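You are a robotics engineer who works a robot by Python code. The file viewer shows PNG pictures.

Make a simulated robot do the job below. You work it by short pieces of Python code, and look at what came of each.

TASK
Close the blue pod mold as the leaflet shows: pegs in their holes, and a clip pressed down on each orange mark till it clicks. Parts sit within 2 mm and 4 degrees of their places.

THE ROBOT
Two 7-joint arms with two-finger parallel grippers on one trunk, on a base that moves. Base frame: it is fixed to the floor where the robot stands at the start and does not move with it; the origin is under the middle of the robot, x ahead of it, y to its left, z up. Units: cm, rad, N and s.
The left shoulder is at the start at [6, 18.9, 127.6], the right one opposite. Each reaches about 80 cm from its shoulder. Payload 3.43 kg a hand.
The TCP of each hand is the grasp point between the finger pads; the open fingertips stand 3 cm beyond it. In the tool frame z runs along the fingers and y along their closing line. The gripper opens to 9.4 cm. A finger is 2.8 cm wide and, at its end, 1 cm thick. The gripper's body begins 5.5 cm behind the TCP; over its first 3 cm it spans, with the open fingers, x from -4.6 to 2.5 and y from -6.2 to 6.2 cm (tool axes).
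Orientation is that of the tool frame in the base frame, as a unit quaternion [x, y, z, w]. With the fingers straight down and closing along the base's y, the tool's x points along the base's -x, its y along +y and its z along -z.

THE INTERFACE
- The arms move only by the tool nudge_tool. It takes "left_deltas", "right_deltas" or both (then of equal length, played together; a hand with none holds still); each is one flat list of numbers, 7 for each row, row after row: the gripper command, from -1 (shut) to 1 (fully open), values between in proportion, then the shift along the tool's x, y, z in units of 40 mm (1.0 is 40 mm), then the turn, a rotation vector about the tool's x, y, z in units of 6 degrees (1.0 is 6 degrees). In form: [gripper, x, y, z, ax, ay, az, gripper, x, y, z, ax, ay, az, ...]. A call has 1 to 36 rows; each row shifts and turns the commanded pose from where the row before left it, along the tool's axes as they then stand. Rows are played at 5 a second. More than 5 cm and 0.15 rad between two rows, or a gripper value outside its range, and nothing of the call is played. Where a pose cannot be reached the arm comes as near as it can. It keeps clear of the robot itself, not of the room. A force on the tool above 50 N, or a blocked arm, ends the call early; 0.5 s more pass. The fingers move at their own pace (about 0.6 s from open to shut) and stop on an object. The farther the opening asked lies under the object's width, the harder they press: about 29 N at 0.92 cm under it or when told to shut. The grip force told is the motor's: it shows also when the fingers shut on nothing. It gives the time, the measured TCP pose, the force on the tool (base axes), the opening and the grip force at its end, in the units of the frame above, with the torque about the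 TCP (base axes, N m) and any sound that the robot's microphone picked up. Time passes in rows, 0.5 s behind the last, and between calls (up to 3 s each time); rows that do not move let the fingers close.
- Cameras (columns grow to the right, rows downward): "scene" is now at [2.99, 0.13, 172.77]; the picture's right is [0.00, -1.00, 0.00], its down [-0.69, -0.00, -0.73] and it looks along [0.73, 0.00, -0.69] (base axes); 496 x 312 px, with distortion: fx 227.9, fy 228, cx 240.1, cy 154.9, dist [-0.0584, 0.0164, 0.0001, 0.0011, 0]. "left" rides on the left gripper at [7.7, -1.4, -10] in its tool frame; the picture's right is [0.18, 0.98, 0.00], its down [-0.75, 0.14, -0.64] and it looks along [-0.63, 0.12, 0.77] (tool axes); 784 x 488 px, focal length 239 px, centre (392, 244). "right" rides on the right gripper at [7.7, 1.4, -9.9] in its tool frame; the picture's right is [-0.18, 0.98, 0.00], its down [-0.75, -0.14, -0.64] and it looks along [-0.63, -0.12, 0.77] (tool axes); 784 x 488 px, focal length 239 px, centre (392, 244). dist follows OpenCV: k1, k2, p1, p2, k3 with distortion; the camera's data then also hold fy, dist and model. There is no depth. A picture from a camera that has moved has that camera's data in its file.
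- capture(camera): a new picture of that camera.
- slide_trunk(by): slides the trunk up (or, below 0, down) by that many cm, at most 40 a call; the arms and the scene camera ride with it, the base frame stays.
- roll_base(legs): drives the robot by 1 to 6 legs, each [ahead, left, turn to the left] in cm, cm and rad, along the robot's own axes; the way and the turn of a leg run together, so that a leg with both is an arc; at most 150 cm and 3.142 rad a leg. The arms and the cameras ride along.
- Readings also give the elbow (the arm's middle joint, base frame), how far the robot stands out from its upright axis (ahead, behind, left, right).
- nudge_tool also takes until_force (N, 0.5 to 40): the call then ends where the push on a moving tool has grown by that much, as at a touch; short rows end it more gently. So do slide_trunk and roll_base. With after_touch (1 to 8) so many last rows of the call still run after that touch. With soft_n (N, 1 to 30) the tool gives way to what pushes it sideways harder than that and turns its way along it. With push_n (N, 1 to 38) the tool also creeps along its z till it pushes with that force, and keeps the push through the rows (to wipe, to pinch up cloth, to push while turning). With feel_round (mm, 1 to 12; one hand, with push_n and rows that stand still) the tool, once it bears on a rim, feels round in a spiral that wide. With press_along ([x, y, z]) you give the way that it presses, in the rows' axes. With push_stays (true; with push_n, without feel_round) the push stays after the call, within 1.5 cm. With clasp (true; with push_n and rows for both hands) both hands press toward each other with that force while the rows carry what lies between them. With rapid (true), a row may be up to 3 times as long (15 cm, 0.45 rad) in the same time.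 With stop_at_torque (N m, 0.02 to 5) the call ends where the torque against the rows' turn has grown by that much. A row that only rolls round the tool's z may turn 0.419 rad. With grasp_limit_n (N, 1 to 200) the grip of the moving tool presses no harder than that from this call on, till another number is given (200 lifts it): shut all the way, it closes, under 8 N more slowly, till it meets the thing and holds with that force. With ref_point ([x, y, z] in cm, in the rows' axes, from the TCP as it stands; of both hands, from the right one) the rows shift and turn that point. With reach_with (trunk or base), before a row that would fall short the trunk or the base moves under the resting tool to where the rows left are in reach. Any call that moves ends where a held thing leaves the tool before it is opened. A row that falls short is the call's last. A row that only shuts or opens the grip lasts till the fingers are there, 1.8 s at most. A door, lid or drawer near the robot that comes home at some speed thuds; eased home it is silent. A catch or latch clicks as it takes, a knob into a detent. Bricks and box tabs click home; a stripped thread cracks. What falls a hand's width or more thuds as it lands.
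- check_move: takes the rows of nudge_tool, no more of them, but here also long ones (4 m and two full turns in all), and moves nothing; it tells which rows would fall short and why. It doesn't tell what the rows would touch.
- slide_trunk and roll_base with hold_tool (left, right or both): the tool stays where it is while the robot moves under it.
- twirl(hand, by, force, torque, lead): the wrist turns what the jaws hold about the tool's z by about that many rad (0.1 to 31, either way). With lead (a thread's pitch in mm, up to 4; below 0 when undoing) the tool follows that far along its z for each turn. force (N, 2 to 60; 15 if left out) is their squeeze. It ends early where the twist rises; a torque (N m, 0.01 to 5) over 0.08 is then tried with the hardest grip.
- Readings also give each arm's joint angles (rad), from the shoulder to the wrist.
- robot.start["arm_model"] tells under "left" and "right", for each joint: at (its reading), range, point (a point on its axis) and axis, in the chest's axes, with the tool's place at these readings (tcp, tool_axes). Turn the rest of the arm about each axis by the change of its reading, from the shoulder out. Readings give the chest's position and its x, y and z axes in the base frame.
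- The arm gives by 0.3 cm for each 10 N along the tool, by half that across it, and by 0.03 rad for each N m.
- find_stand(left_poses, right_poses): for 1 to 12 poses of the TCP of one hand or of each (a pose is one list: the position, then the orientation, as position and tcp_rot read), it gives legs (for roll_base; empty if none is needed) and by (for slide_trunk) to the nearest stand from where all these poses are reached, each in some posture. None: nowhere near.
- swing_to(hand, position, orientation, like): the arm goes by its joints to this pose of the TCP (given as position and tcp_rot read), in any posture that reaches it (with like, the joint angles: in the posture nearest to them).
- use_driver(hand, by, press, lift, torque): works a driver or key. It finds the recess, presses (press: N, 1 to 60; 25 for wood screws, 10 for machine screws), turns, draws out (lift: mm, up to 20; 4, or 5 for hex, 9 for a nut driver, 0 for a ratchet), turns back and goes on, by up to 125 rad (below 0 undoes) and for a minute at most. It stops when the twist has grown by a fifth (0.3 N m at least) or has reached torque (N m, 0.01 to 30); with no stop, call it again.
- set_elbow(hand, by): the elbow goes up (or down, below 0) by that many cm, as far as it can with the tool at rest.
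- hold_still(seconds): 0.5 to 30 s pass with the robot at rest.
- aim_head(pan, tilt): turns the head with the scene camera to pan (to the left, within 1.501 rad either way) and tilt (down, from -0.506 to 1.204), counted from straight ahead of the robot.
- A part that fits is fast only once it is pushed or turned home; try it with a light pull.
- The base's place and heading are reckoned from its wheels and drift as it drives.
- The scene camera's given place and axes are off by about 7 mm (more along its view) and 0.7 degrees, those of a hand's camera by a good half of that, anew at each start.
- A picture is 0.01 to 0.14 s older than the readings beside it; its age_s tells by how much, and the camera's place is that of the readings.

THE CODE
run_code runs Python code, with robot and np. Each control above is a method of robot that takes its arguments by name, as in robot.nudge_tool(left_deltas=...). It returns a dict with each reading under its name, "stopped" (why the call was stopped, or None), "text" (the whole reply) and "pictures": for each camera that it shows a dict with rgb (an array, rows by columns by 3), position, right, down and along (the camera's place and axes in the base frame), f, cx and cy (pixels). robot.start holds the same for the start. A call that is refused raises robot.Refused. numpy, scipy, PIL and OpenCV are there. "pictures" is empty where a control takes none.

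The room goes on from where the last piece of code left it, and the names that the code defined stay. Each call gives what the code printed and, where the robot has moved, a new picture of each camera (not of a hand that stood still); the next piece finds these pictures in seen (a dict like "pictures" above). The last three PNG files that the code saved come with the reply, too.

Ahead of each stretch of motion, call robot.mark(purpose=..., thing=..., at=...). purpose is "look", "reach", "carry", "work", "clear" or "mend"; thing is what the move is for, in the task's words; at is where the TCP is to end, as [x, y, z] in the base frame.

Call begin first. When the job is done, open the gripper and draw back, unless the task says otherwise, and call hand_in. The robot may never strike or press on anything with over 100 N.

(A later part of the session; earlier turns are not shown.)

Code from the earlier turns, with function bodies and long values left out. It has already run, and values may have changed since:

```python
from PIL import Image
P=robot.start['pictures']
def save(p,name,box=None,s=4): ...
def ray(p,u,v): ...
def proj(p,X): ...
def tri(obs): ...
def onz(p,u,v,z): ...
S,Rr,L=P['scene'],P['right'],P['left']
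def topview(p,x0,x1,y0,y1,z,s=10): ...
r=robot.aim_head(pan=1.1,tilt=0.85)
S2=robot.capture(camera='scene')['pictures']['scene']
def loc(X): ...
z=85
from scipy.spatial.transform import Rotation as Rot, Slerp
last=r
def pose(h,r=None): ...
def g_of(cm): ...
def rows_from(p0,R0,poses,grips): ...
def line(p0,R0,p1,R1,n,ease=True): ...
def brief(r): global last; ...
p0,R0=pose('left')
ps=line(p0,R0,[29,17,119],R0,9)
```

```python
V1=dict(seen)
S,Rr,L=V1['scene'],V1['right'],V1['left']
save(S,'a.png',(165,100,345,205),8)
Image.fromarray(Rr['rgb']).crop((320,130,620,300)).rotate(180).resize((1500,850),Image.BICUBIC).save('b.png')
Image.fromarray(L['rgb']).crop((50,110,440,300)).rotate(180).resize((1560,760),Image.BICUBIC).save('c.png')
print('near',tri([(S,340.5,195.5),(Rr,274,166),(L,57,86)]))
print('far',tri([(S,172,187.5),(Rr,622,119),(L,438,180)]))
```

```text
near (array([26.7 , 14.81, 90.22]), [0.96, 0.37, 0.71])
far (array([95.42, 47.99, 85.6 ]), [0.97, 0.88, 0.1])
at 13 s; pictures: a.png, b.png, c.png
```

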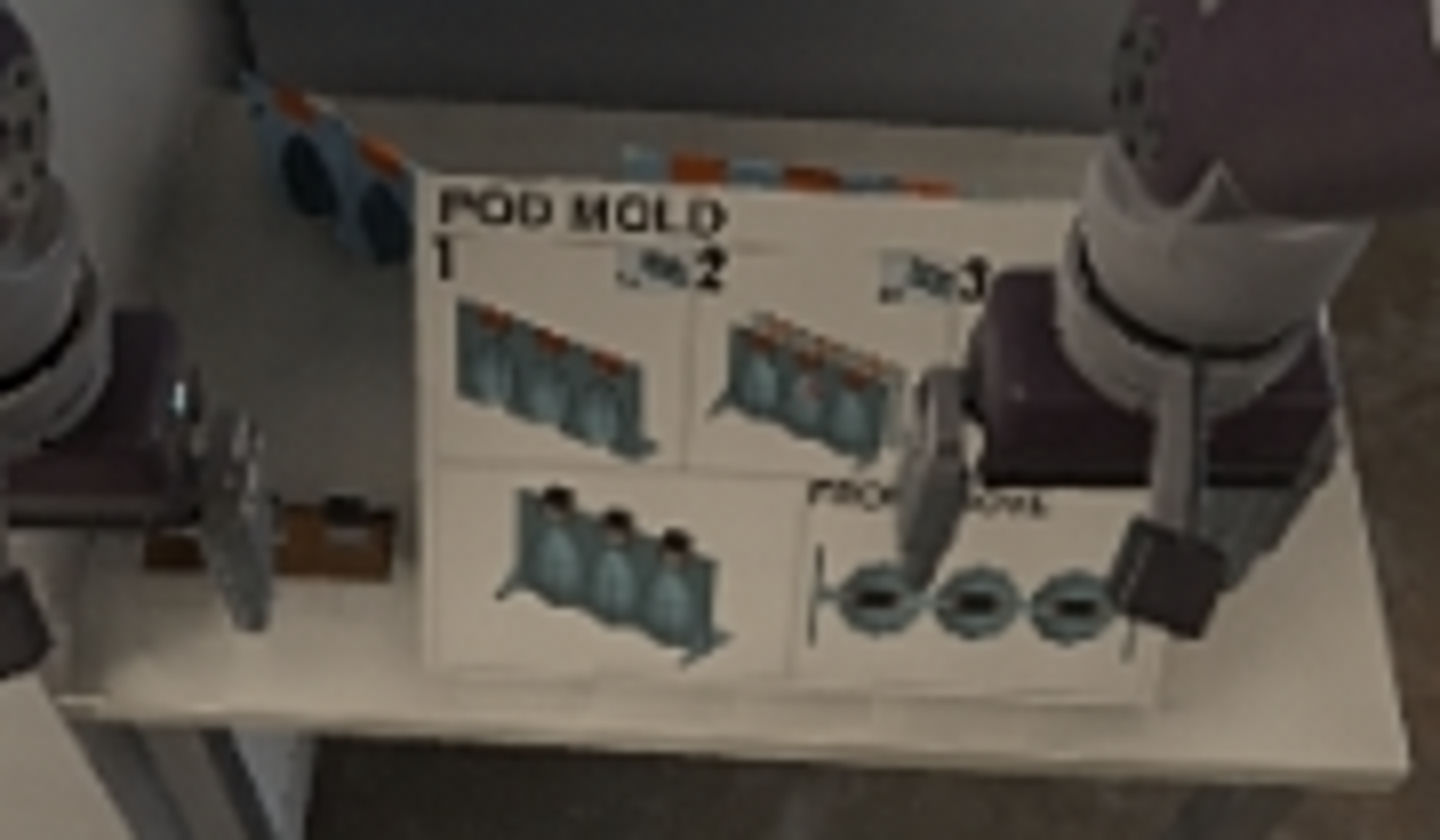

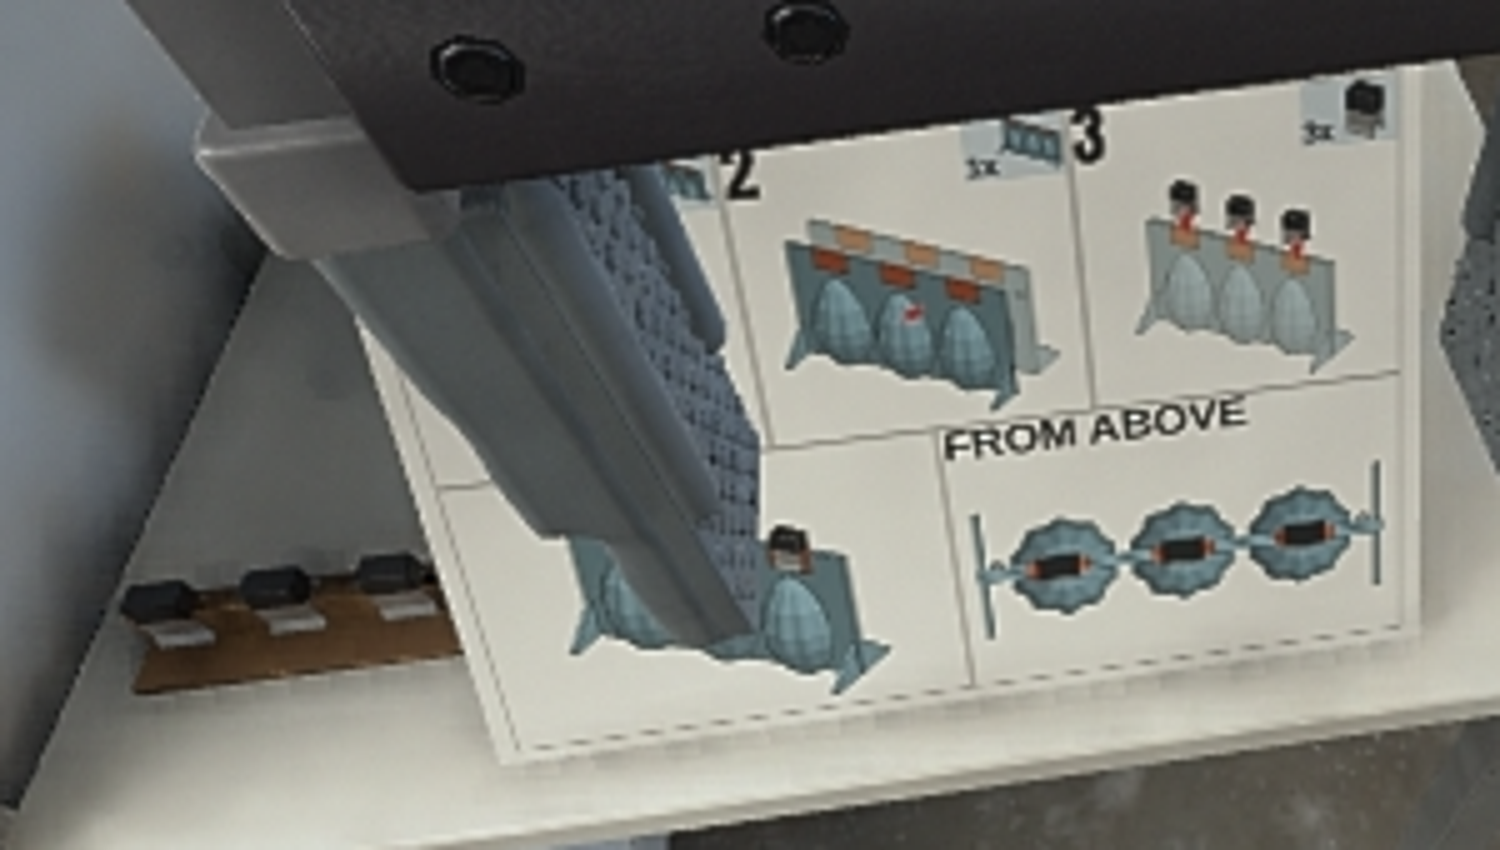

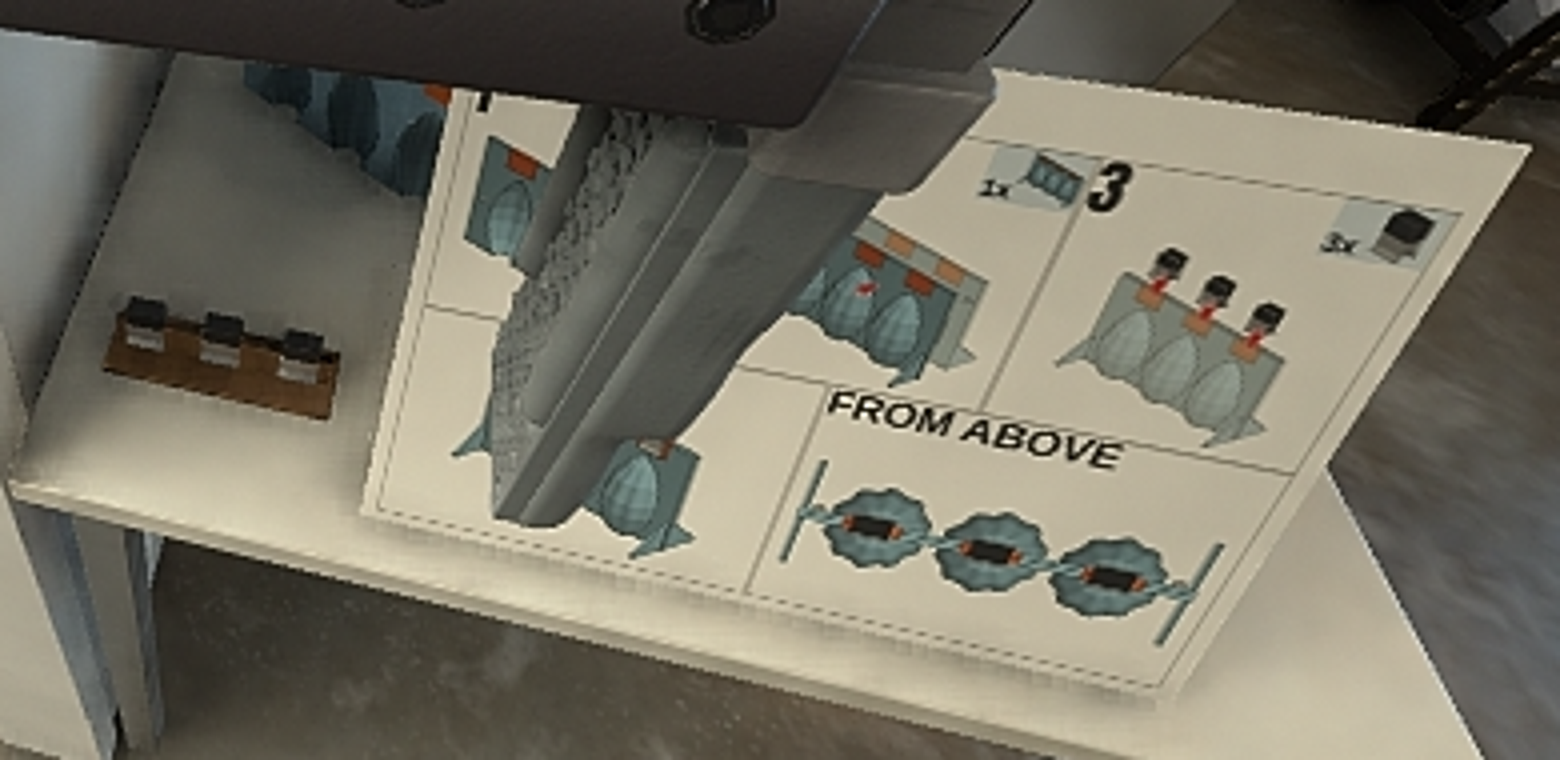

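```python
for z in (84,85,86):
    print(z,'near',[loc(onz(*o,z)) for o in [(S,340.7,195.8),(Rr,274,166),(L,57,86)]],'far',[loc(onz(*o,z)) for o in [(S,172,187.5),(Rr,622,119),(L,438,180)]])
def Lc(u,v): return (L,440-u/4-.5,300-v/4-.5)
def Rc(u,v): return (Rr,620-u/5-.5,300-v/5-.5)
def Sc(u,v): return (S,165+u/8-.5,100+v/8-.5)
for n,o in dict(c1=[Lc(148,305),Rc(155,595)],c2=[Lc(224,322),Rc(272,580)],c3=[Lc(303,340),Rc(385,566),Sc(345,505)],rack=[Lc(104,370),Rc(135,693),Sc(145,570)],lb=[Lc(360,514),Rc(503,765),Sc(420,668)],lb2=[Lc(1167,710),Rc(1420,635),Sc(1160,705)],lt=[Lc(1532,146),(P['scene'],140+535/6,100+560/6)]).items():
    X,e=tri(o);print(n,loc(X),X[2],e)
print('leaflet top left',loc(onz(*Sc(415,170),112)))
print('chest front',onz(P['scene'],250,300,117),onz(P['scene'],250,300,122))
```

```text
84 near [array([-1.2,  3.8]), array([-2.,  2.]), array([-4.7,  1.9])] far [array([78.9,  1.8]), array([78.7, -0.2]), array([78.4,  0.7])]
85 near [array([-0.8,  3.3]), array([-1.5,  1.6]), array([-3.6,  1.5])] far [array([78.6,  1.4]), array([77.9, -0.6]), array([78. ,  0.3])]
86 near [array([-0.4,  2.9]), array([-0.9,  1.3]), array([-2.5,  1.1])] far [array([78.2,  1. ]), array([77.1, -0.9]), array([77.7, -0.1])]
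c1 [71.4 10.4] 91.78 [0.53, 0.53]
c2 [66.4 10.6] 91.68 [0.45, 0.45]
c3 [61.8 11.3] 91.69 [0.35, 0.89, 1.13]
rack [74.1  8.4] 87.31 [0.24, 0.94, 1.1]
lb [56.3  2.9] 87.9 [0.44, 0.92, 1.35]
lb2 [14.6  3.3] 89.16 [0.89, 0.36, 1.08]
lt [14.4 18.5] 114.72 [0.43, 0.43]
leaflet top left [57.6 21. ]
chest front [ 16.42  -2.01 117.  ] [ 15.21  -1.82 122.  ]
at 13 s; pictures: none, as the robot has not moved
```

```python
robot.mark(purpose="reach",thing="blue pod mold",at=[80,27.5,132])
r=robot.roll_base(legs=[[25.0,-6.0,-0.068]]);brief(r)
```

```text
stopped None
left_position [80.28, 27.98, 132.32]
left_tcp_rot [0.521, 0.853, 0.001, -0.001]
left_wrist_force [0.6, 0.5, 0.1]
left_wrist_torque [0.02, 0.0, 0.02]
left_opening 9.41
left_gripper_force 0.1
left_joint angles [-0.094, -0.138, 0.26, 2.332, 0.0, 0.689, 0.094]
right_position [51.78, 11.09, 132.02]
right_tcp_rot [0.521, 0.853, 0.002, -0.002]
right_wrist_force [-0.1, 0.1, 0.4]
right_wrist_torque [0.03, 0.02, -0.02]
right_opening 9.4
right_gripper_force 0.0
right_joint angles [-0.106, -0.059, 0.239, 2.278, -0.002, 0.686, 0.106]
robot x, y, heading [51.75, 46.74, -1.1]
chest position [52.25, 46.01, 140.6]
at 16 s; pictures: scene, right, left
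```

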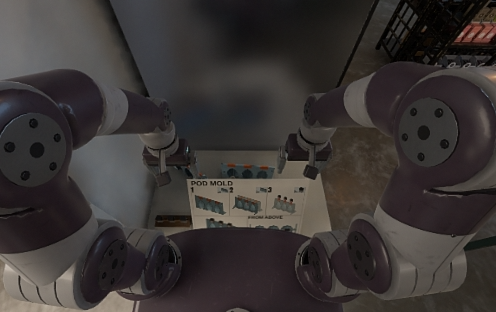

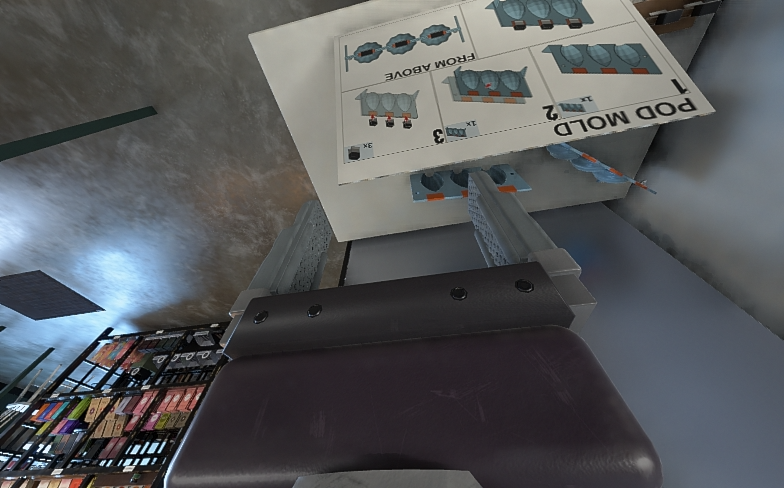

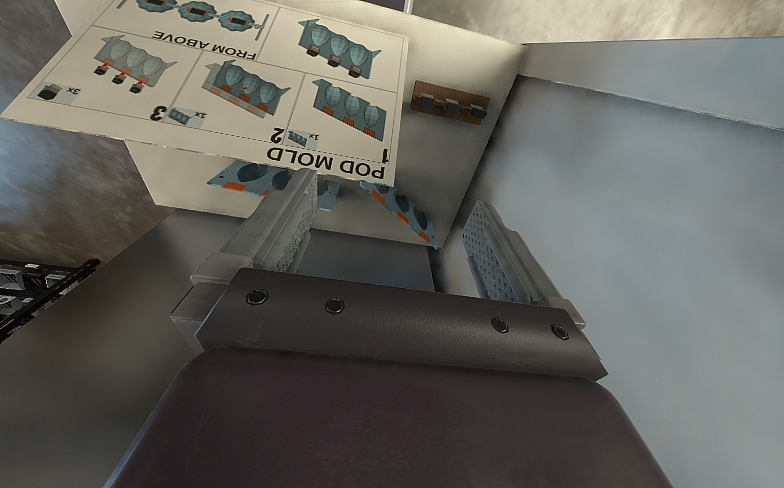

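```python
RW=Rot.from_euler('z',25.8-90,degrees=True);OW=np.array([25.2,14.2,0])
def toW(X): return RW.inv().apply(np.array(X,float)-OW)
def toB(X): return RW.apply(np.array(X,float))+OW
def camW(p):
    q=dict(p);q['position']=toW(p['position'])
    for k in('right','down','along'): q[k]=RW.inv().apply(np.array(p[k]))
    return q
def poseW(h,r=None):
    p,R=pose(h,r);return toW(p),RW.inv()*R
DOWN=Rot.from_quat([0,1,0,0])
def Ryaw(deg): return Rot.from_euler('z',deg,degrees=True)*DOWN   # yaw 0: camera on the robot's side
def ypr(R): return (R*DOWN.inv()).as_euler('zyx',degrees=True).round(2)
from PIL import ImageDraw
def zoom(p,name,box,s=6,gamma=1.0,pts=None,lines=None,grid=10):
    a=p['rgb'].astype(float)/255
    a=(np.clip(a,0,1)**gamma*255).astype(np.uint8)
    im=Image.fromarray(a).crop(box);im=im.resize((int(im.width*s),int(im.height*s)),Image.BICUBIC)
    d=ImageDraw.Draw(im)
    f=lambda u,v:((u+.5-box[0])*s,(v+.5-box[1])*s)
    if grid:
        for u in range(-(-box[0]//grid)*grid,box[2],grid):
            x=f(u,0)[0];d.line([x,0,x,8],fill=(255,255,0));d.text((x+2,8),str(u),fill=(255,255,0))
        for v in range(-(-box[1]//grid)*grid,box[3],grid):
            y=f(0,v)[1];d.line([0,y,8,y],fill=(255,255,0));d.text((10,y-5),str(v),fill=(255,255,0))
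    if pts is not None:
        for u,v in proj(p,pts):
            x,y=f(u,v);d.ellipse([x-3,y-3,x+3,y+3],outline=(0,255,0))
    if lines is not None:
        for ln in lines:
            d.line([f(u,v) for u,v in proj(p,ln)],fill=(0,255,0))
    im.save(name)
V2={k:camW(v) for k,v in seen.items()}
V1W={k:camW(v) for k,v in V1.items()}
for h in('left','right'): p,R=poseW(h);print(h,p.round(2),ypr(R))
zoom(V2['right'],'a.png',(400,125,670,215),6,0.8)
zoom(V2['left'],'b.png',(195,70,505,260),5,0.7)
zoom(V2['scene'],'c.png',(140,140,340,240),8,0.7)
```

```text
left [ 11.57  55.59 132.32] [1.37 0.16 0.03]
right [ 14.37  22.58 132.02] [1.37 0.32 0.07]
at 16 s; pictures: a.png, b.png, c.png
```

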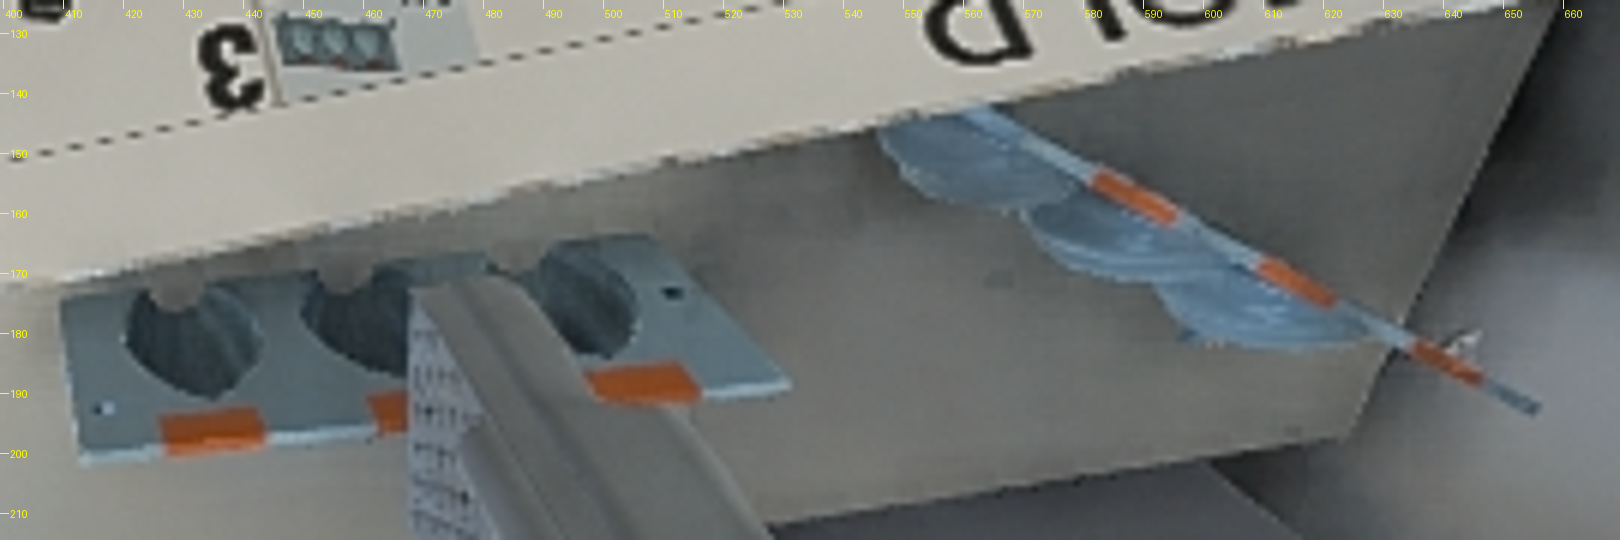

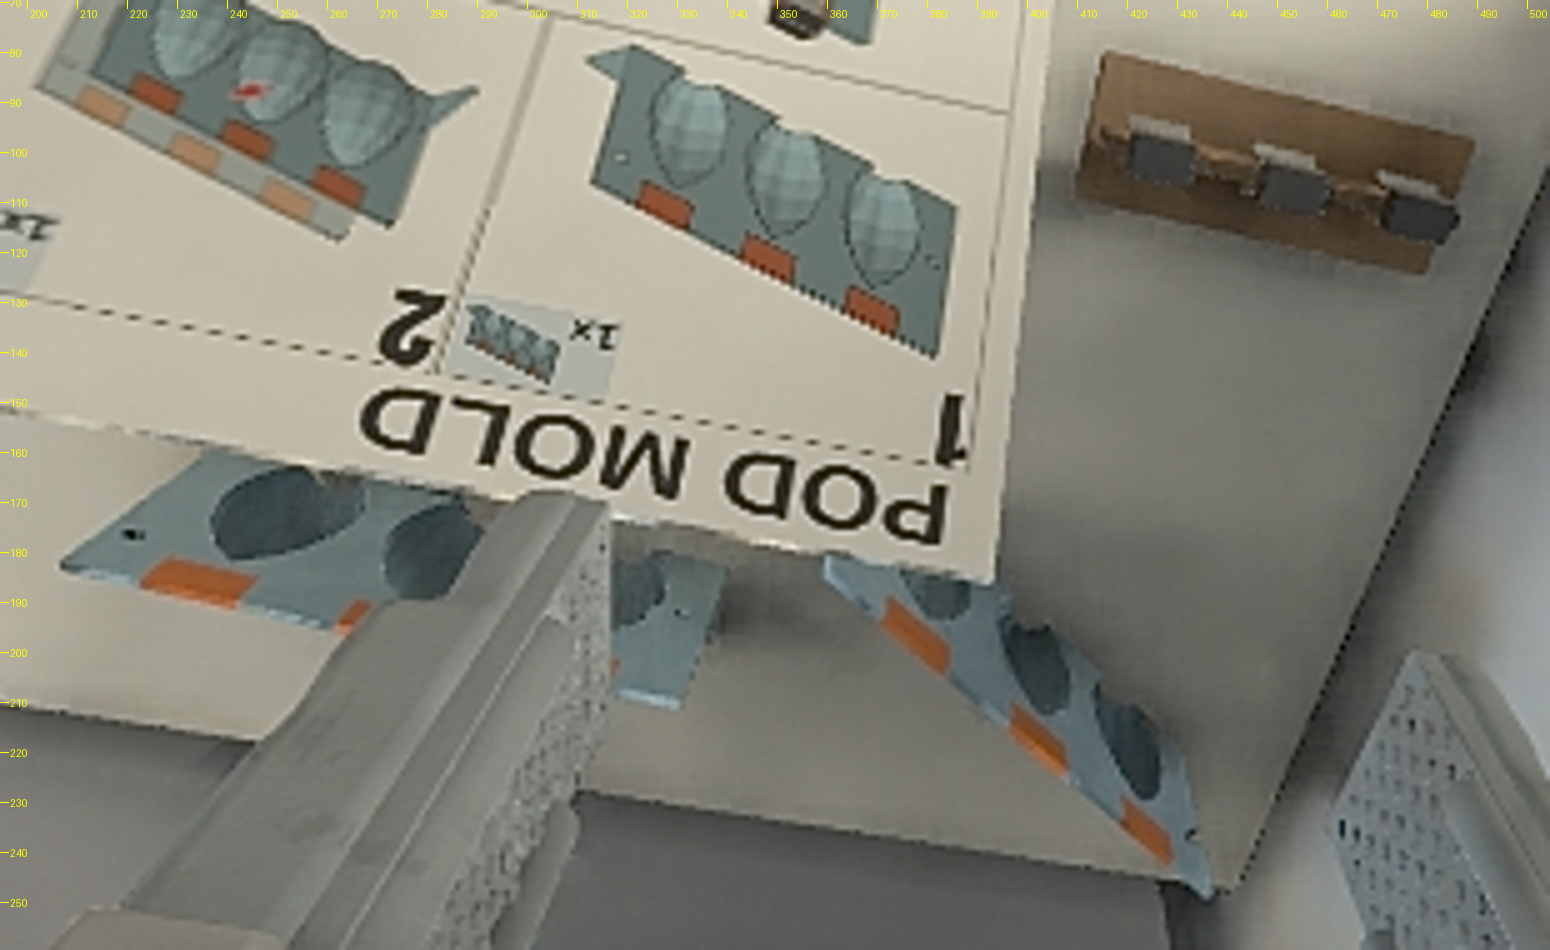

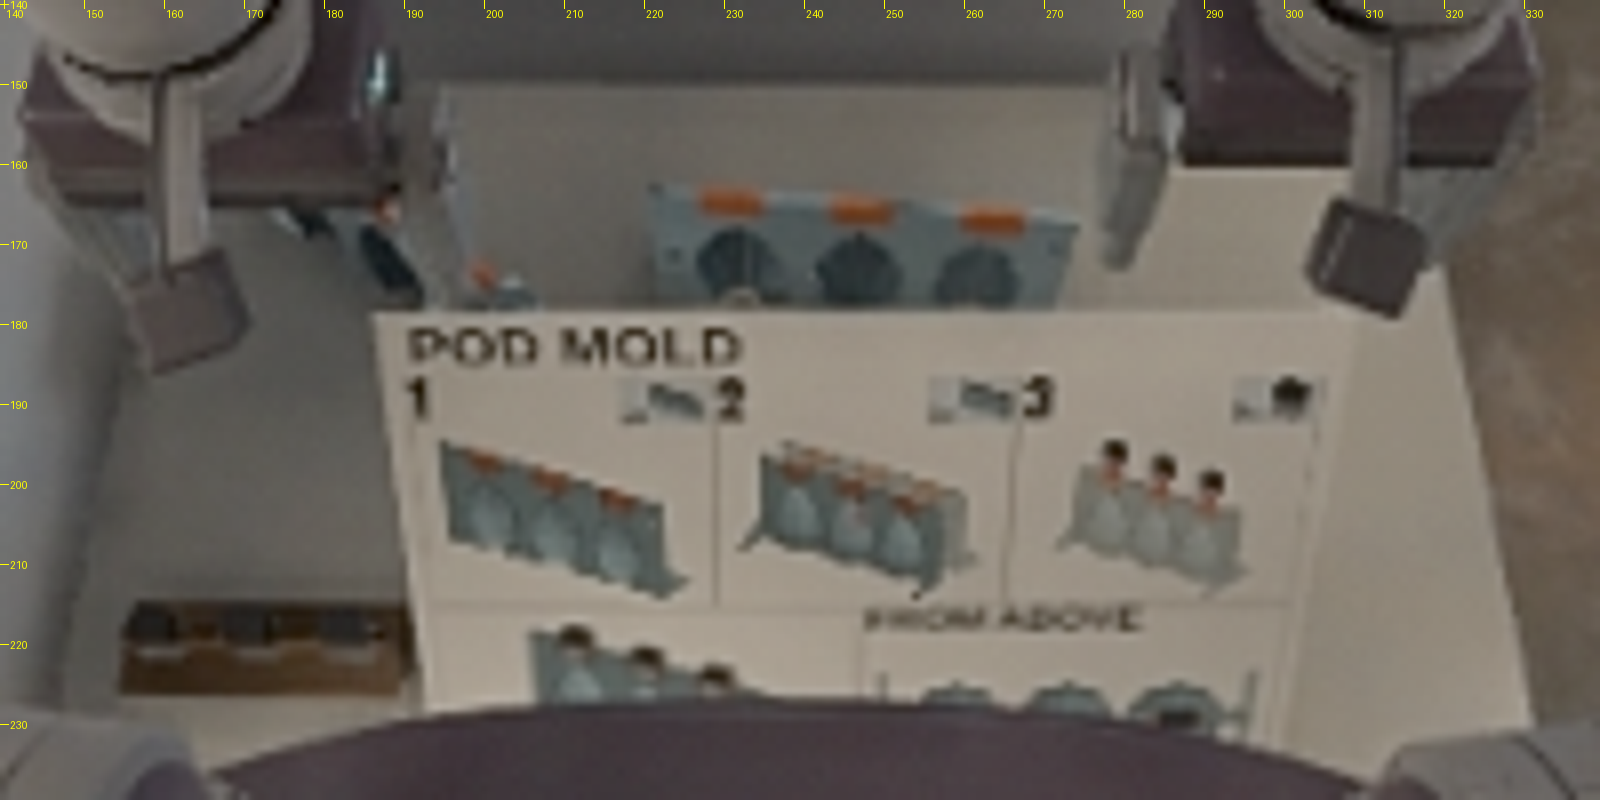

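```python
R2,L2,Sn=V2['right'],V2['left'],V2['scene']
def zb(p,box,s): return lambda x,y:(p,box[0]+x/s-.5,box[1]+y/s-.5)
a=zb(R2,(400,125),6);b=zb(L2,(195,70),5);c=zb(Sn,(140,140),8)
F=dict(A_tr=[a(78,460),b(60,568),c(1078,226)],A_tl=[a(790,382),b(681,703),c(650,185)],A_bl=[a(650,234),b(728,565)],
 A_h1=[a(100,409),b(131,535),c(1056,244)],A_h2=[a(672,292),b(682,612),c(675,255)],B_far=[a(1540,408),b(1210,895)],
 Bo3=[a(1447,362),b(1145,840)],Bo2=[a(1297,282),b(1036,747)],Bo1=[a(1135,196),b(913,643)],Bpeg=[a(1465,345),b(1193,835)],
 tfl=[a(1348,437),b(1238,888)],tfr=[(R2,338,241),(L2,157,204)],ltl=[(R2,716,113),b(996,585),c(373,313)],ltr=[(R2,338,184),(L2,-1,118),c(1360,310)])
for n,o in F.items(): print(n,tri(o[:2]),tri(o) if len(o)>2 else '')
zoom(R2,'a.png',(330,0,730,130),4,0.8)
```

```text
A_tr (array([ 30.57,  24.04, 100.49]), [0.05, 0.05]) (array([ 30.68,  24.49, 100.96]), [0.59, 0.36, 0.93])
A_tl (array([32.09, 47.  , 99.66]), [0.19, 0.19]) (array([32.76, 47.24, 99.71]), [0.8, 0.48, 1.25])
A_bl (array([31.77, 46.91, 87.62]), [0.09, 0.09]) 
A_h1 (array([30.43, 25.  , 97.47]), [0.02, 0.02]) (array([30.74, 25.38, 98.03]), [0.68, 0.55, 1.22])
A_h2 (array([31.67, 45.73, 93.02]), [0.16, 0.16]) (array([32.2 , 46.05, 93.19]), [0.77, 0.5, 1.25])
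B_far (array([37.56, 71.93, 99.3 ]), [0.42, 0.42]) 
Bo3 (array([35.14, 67.99, 99.31]), [0.32, 0.32]) 
Bo2 (array([31.32, 61.96, 99.36]), [0.22, 0.22]) 
Bo1 (array([27.52, 55.96, 99.44]), [0.13, 0.13]) 
Bpeg (array([36.33, 71.05, 96.62]), [0.32, 0.32]) 
tfl (array([46.94, 78.87, 86.37]), [0.42, 0.42]) 
tfr (array([46.98,  1.47, 88.54]), [0.11, 0.11]) 
ltl (array([ 17.78,  57.17, 113.38]), [0.04, 0.04]) (array([ 18.21,  57.28, 113.6 ]), [0.53, 0.46, 0.99])
ltr (array([ 18.22,  15.3 , 114.93]), [0.15, 0.15]) (array([ 18.48,  15.65, 115.44]), [0.36, 0.62, 0.92])
at 16 s; pictures: a.png
```

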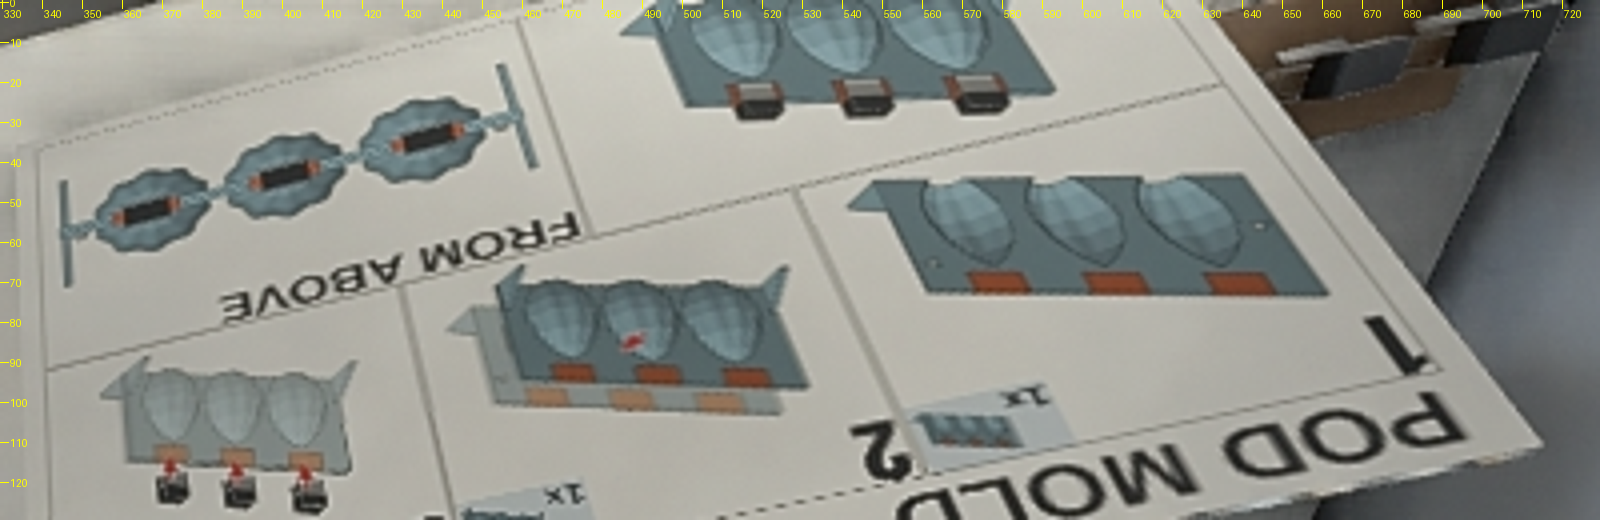

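```python
def bez(pts,s):
    pts=[np.array(p,float) for p in pts]
    while len(pts)>1: pts=[a+(b-a)*s for a,b in zip(pts,pts[1:])]
    return pts[0]
def sample(fn,dp=3.5,da=0.12,nmin=2):
    for n in range(nmin,80):
        t=np.arange(n+1)/n;t=0.5*t+0.5*(3*t**2-2*t**3)
        ps=[fn(s) for s in t]
        if all(np.linalg.norm(b[0]-a[0])<=dp and (a[1].inv()*b[1]).magnitude()<=da for a,b in zip(ps,ps[1:])): return ps[1:]
GR={'left':9.4,'right':9.4}
def plan(h,pts,R1=None,op=None,dp=3.5,da=0.12,nmin=2,start=None,rs=(0,1)):
    p0,R0=start or poseW(h)
    rv=(R0.inv()*(R1 if R1 is not None else R0)).as_rotvec()
    ps=sample(lambda s:(bez([p0]+list(pts),s),R0*Rot.from_rotvec(rv*np.clip((s-rs[0])/(rs[1]-rs[0]),0,1))),dp,da,nmin)
    return ps,[GR[h] if op is None else op]*len(ps)
LOG=[]
def show(r,hs=('left',)):
    global last
    last=r
    for h in hs:
        p,R=poseW(h)
        print(h,'W',p.round(2),ypr(R),'F',RW.inv().apply(r[h+'_wrist_force']).round(1),'T',RW.inv().apply(r[h+'_wrist_torque']).round(2),'open',r[h+'_opening'],'gf',r[h+'_gripper_force'],'q',r[h+'_joint angles'],'chest',r['chest position'][2],'stopped',r['stopped'])
    known=('clock','left_','right_','trunk travel','robot x','stands out','chest','head pan')
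    for l in r['text'].split('\n'):
        if not l.startswith(known) or 'mean' in l: print('>>',l)
def play(h,ps,ops,check=False,**kw):
    p0,R0=poseW(h)
    rows=rows_from(p0,R0,ps,[g_of(o) for o in ops])
    if check:
        print(robot.check_move(**{h+'_deltas':rows})['text']);return
    r=robot.nudge_tool(**{h+'_deltas':rows},**kw);GR[h]=ops[-1];show(r,(h,));return r
def mark(purpose,thing,atW): robot.mark(purpose=purpose,thing=thing,at=[round(float(x),1) for x in toB(atW)])
def snap(cam,n=4):
    ps=[robot.capture(camera=cam) for i in range(n)]
    p=camW(ps[-1]['pictures'][cam]);p['rgb']=np.mean([q['pictures'][cam]['rgb'] for q in ps],0).round().astype(np.uint8)
    if cam!='scene': p['tcp']=poseW(cam)
    p['cam']=cam
    return p
L2=snap('left');R2=snap('right');Sn=snap('scene')
ps,ops=plan('left',[[31.3,62,131],[31.3,62,114]],Ryaw(57.7),op=7)
print(len(ps));play('left',ps,ops,check=True)
mark("reach","mold half with the pegs",[31.3,62,114])
r=play('left',ps,ops)
L3=snap('left');Sn3=snap('scene')
zoom(L3,'a.png',(100,0,600,300),3,0.7,grid=20)
zoom(Sn3,'b.png',(130,110,330,240),7,0.7)
```

```text
11
every row is in reach
left W [ 31.11  62.01 114.26] [57.43  0.11 -0.2 ] F [-0.4 -0.  -0.4] T [-0.01 -0.    0.01] open 7.0 gf 0.0 q [0.087, 0.756, 0.321, 1.55, 0.003, 0.515, 0.888] chest 140.53 stopped None
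>> left joints allow a turn about the tool's z of: [3.84, -2.094]
at 19 s; pictures: scene, left, a.png, b.png
```

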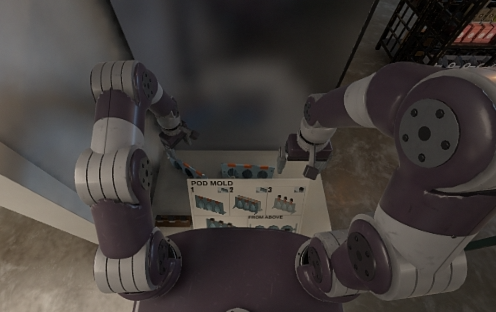

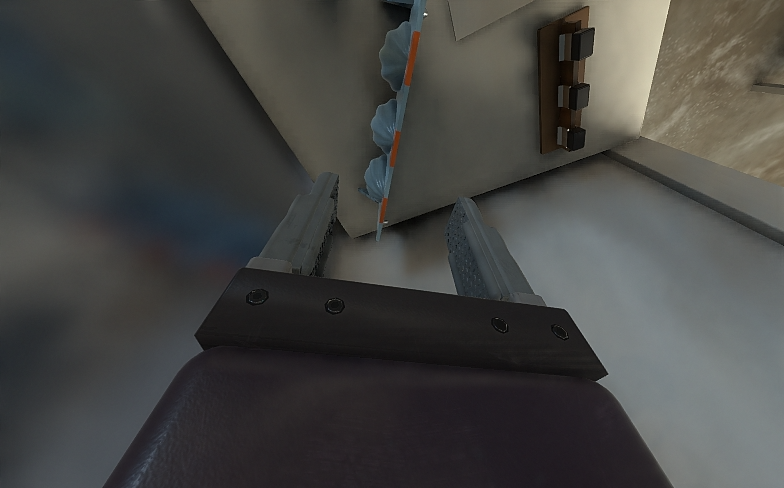

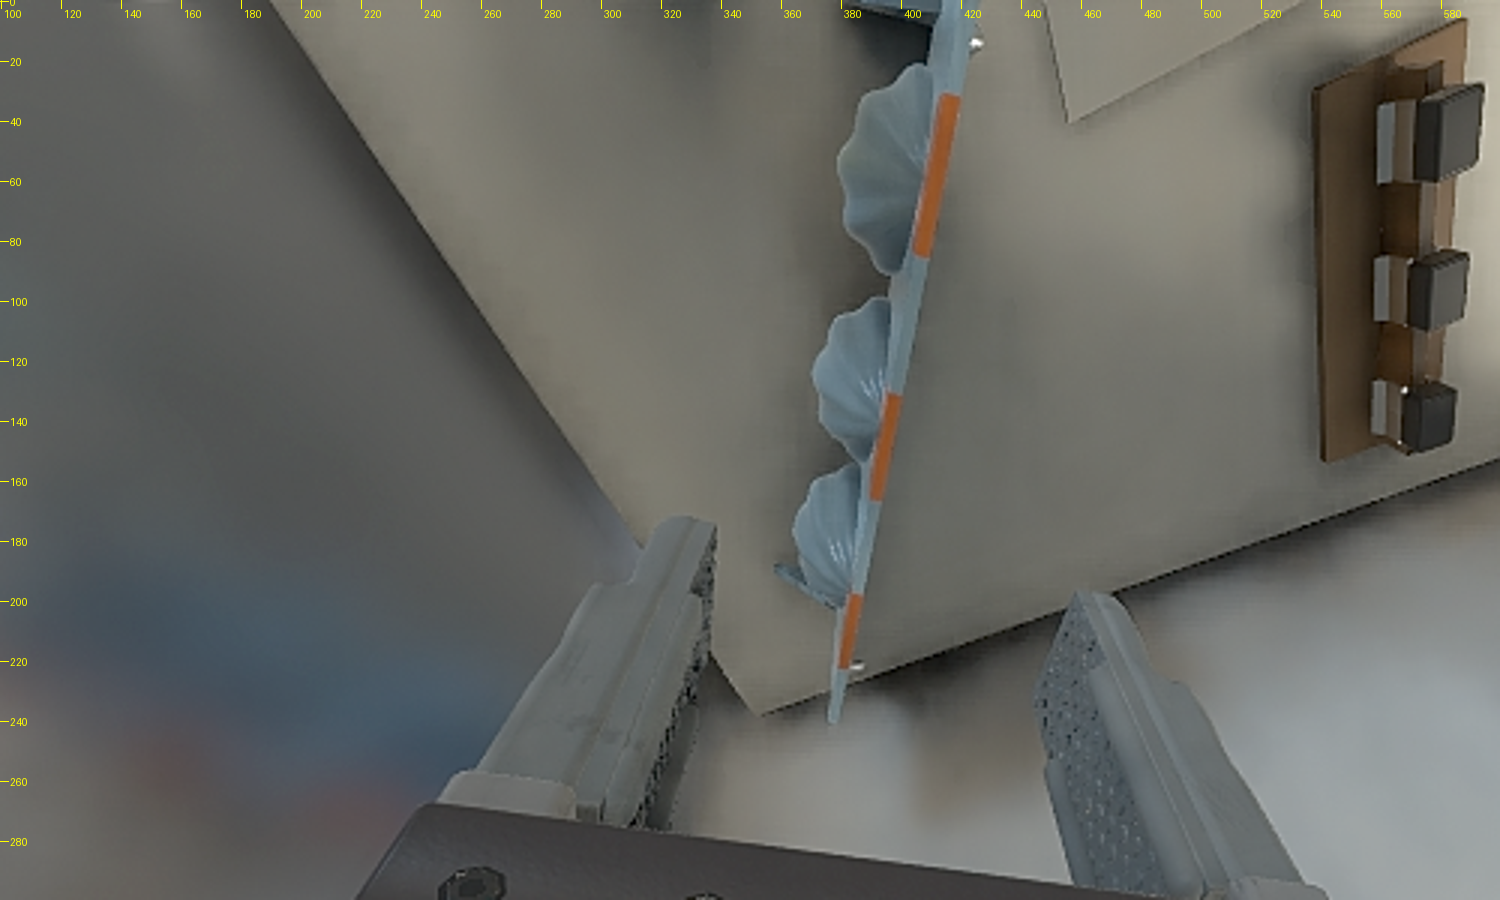

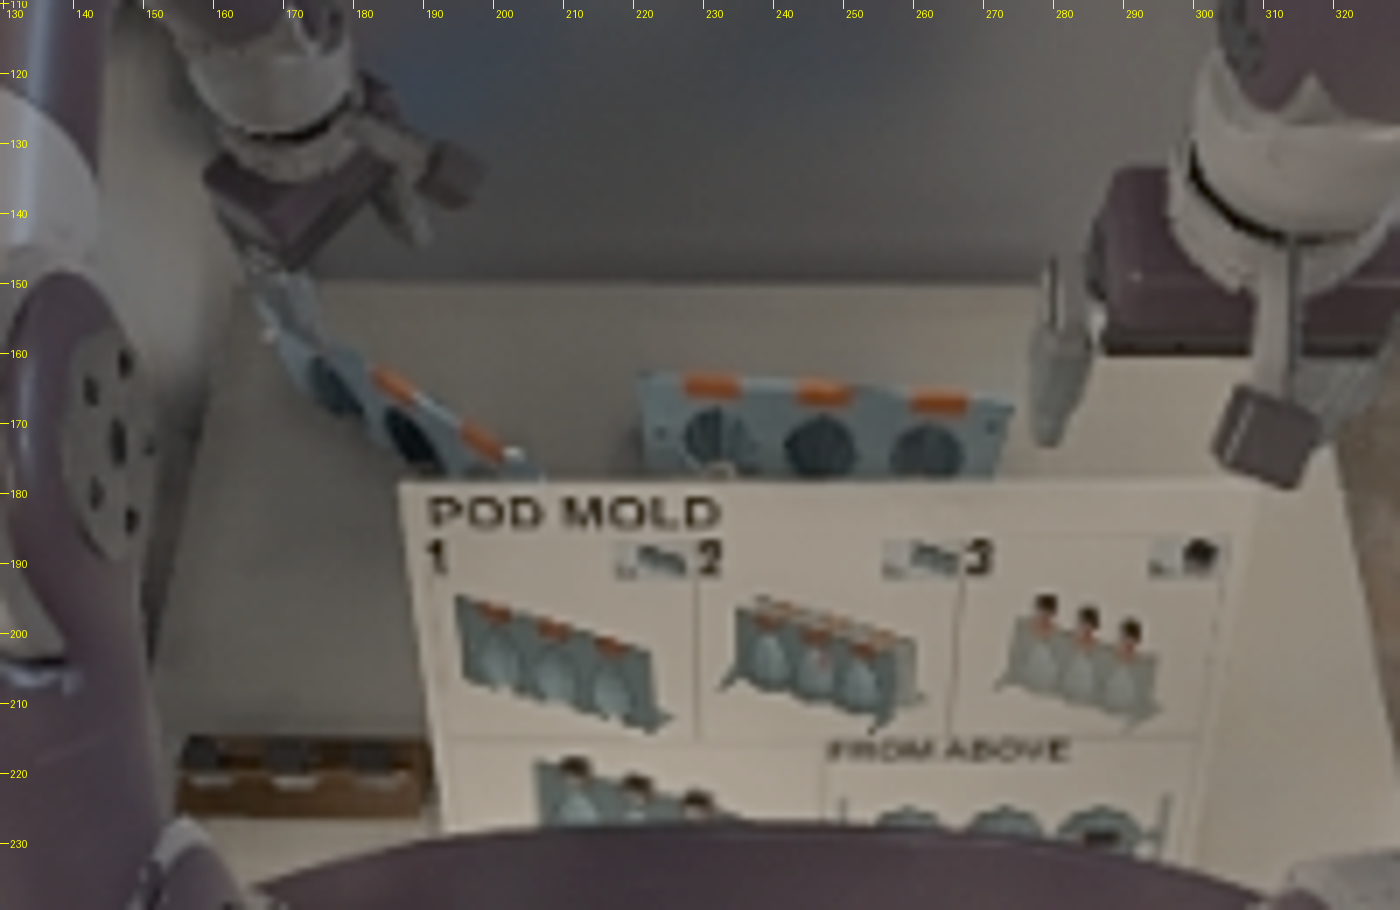

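```python
zoom(L3,'a.png',(340,0,470,130),9,0.7)
zoom(L3,'b.png',(300,120,490,260),8,0.7)
zoom(L3,'c.png',(520,0,660,165),8,0.6)
```

```text
at 19 s; pictures: a.png, b.png, c.png
```

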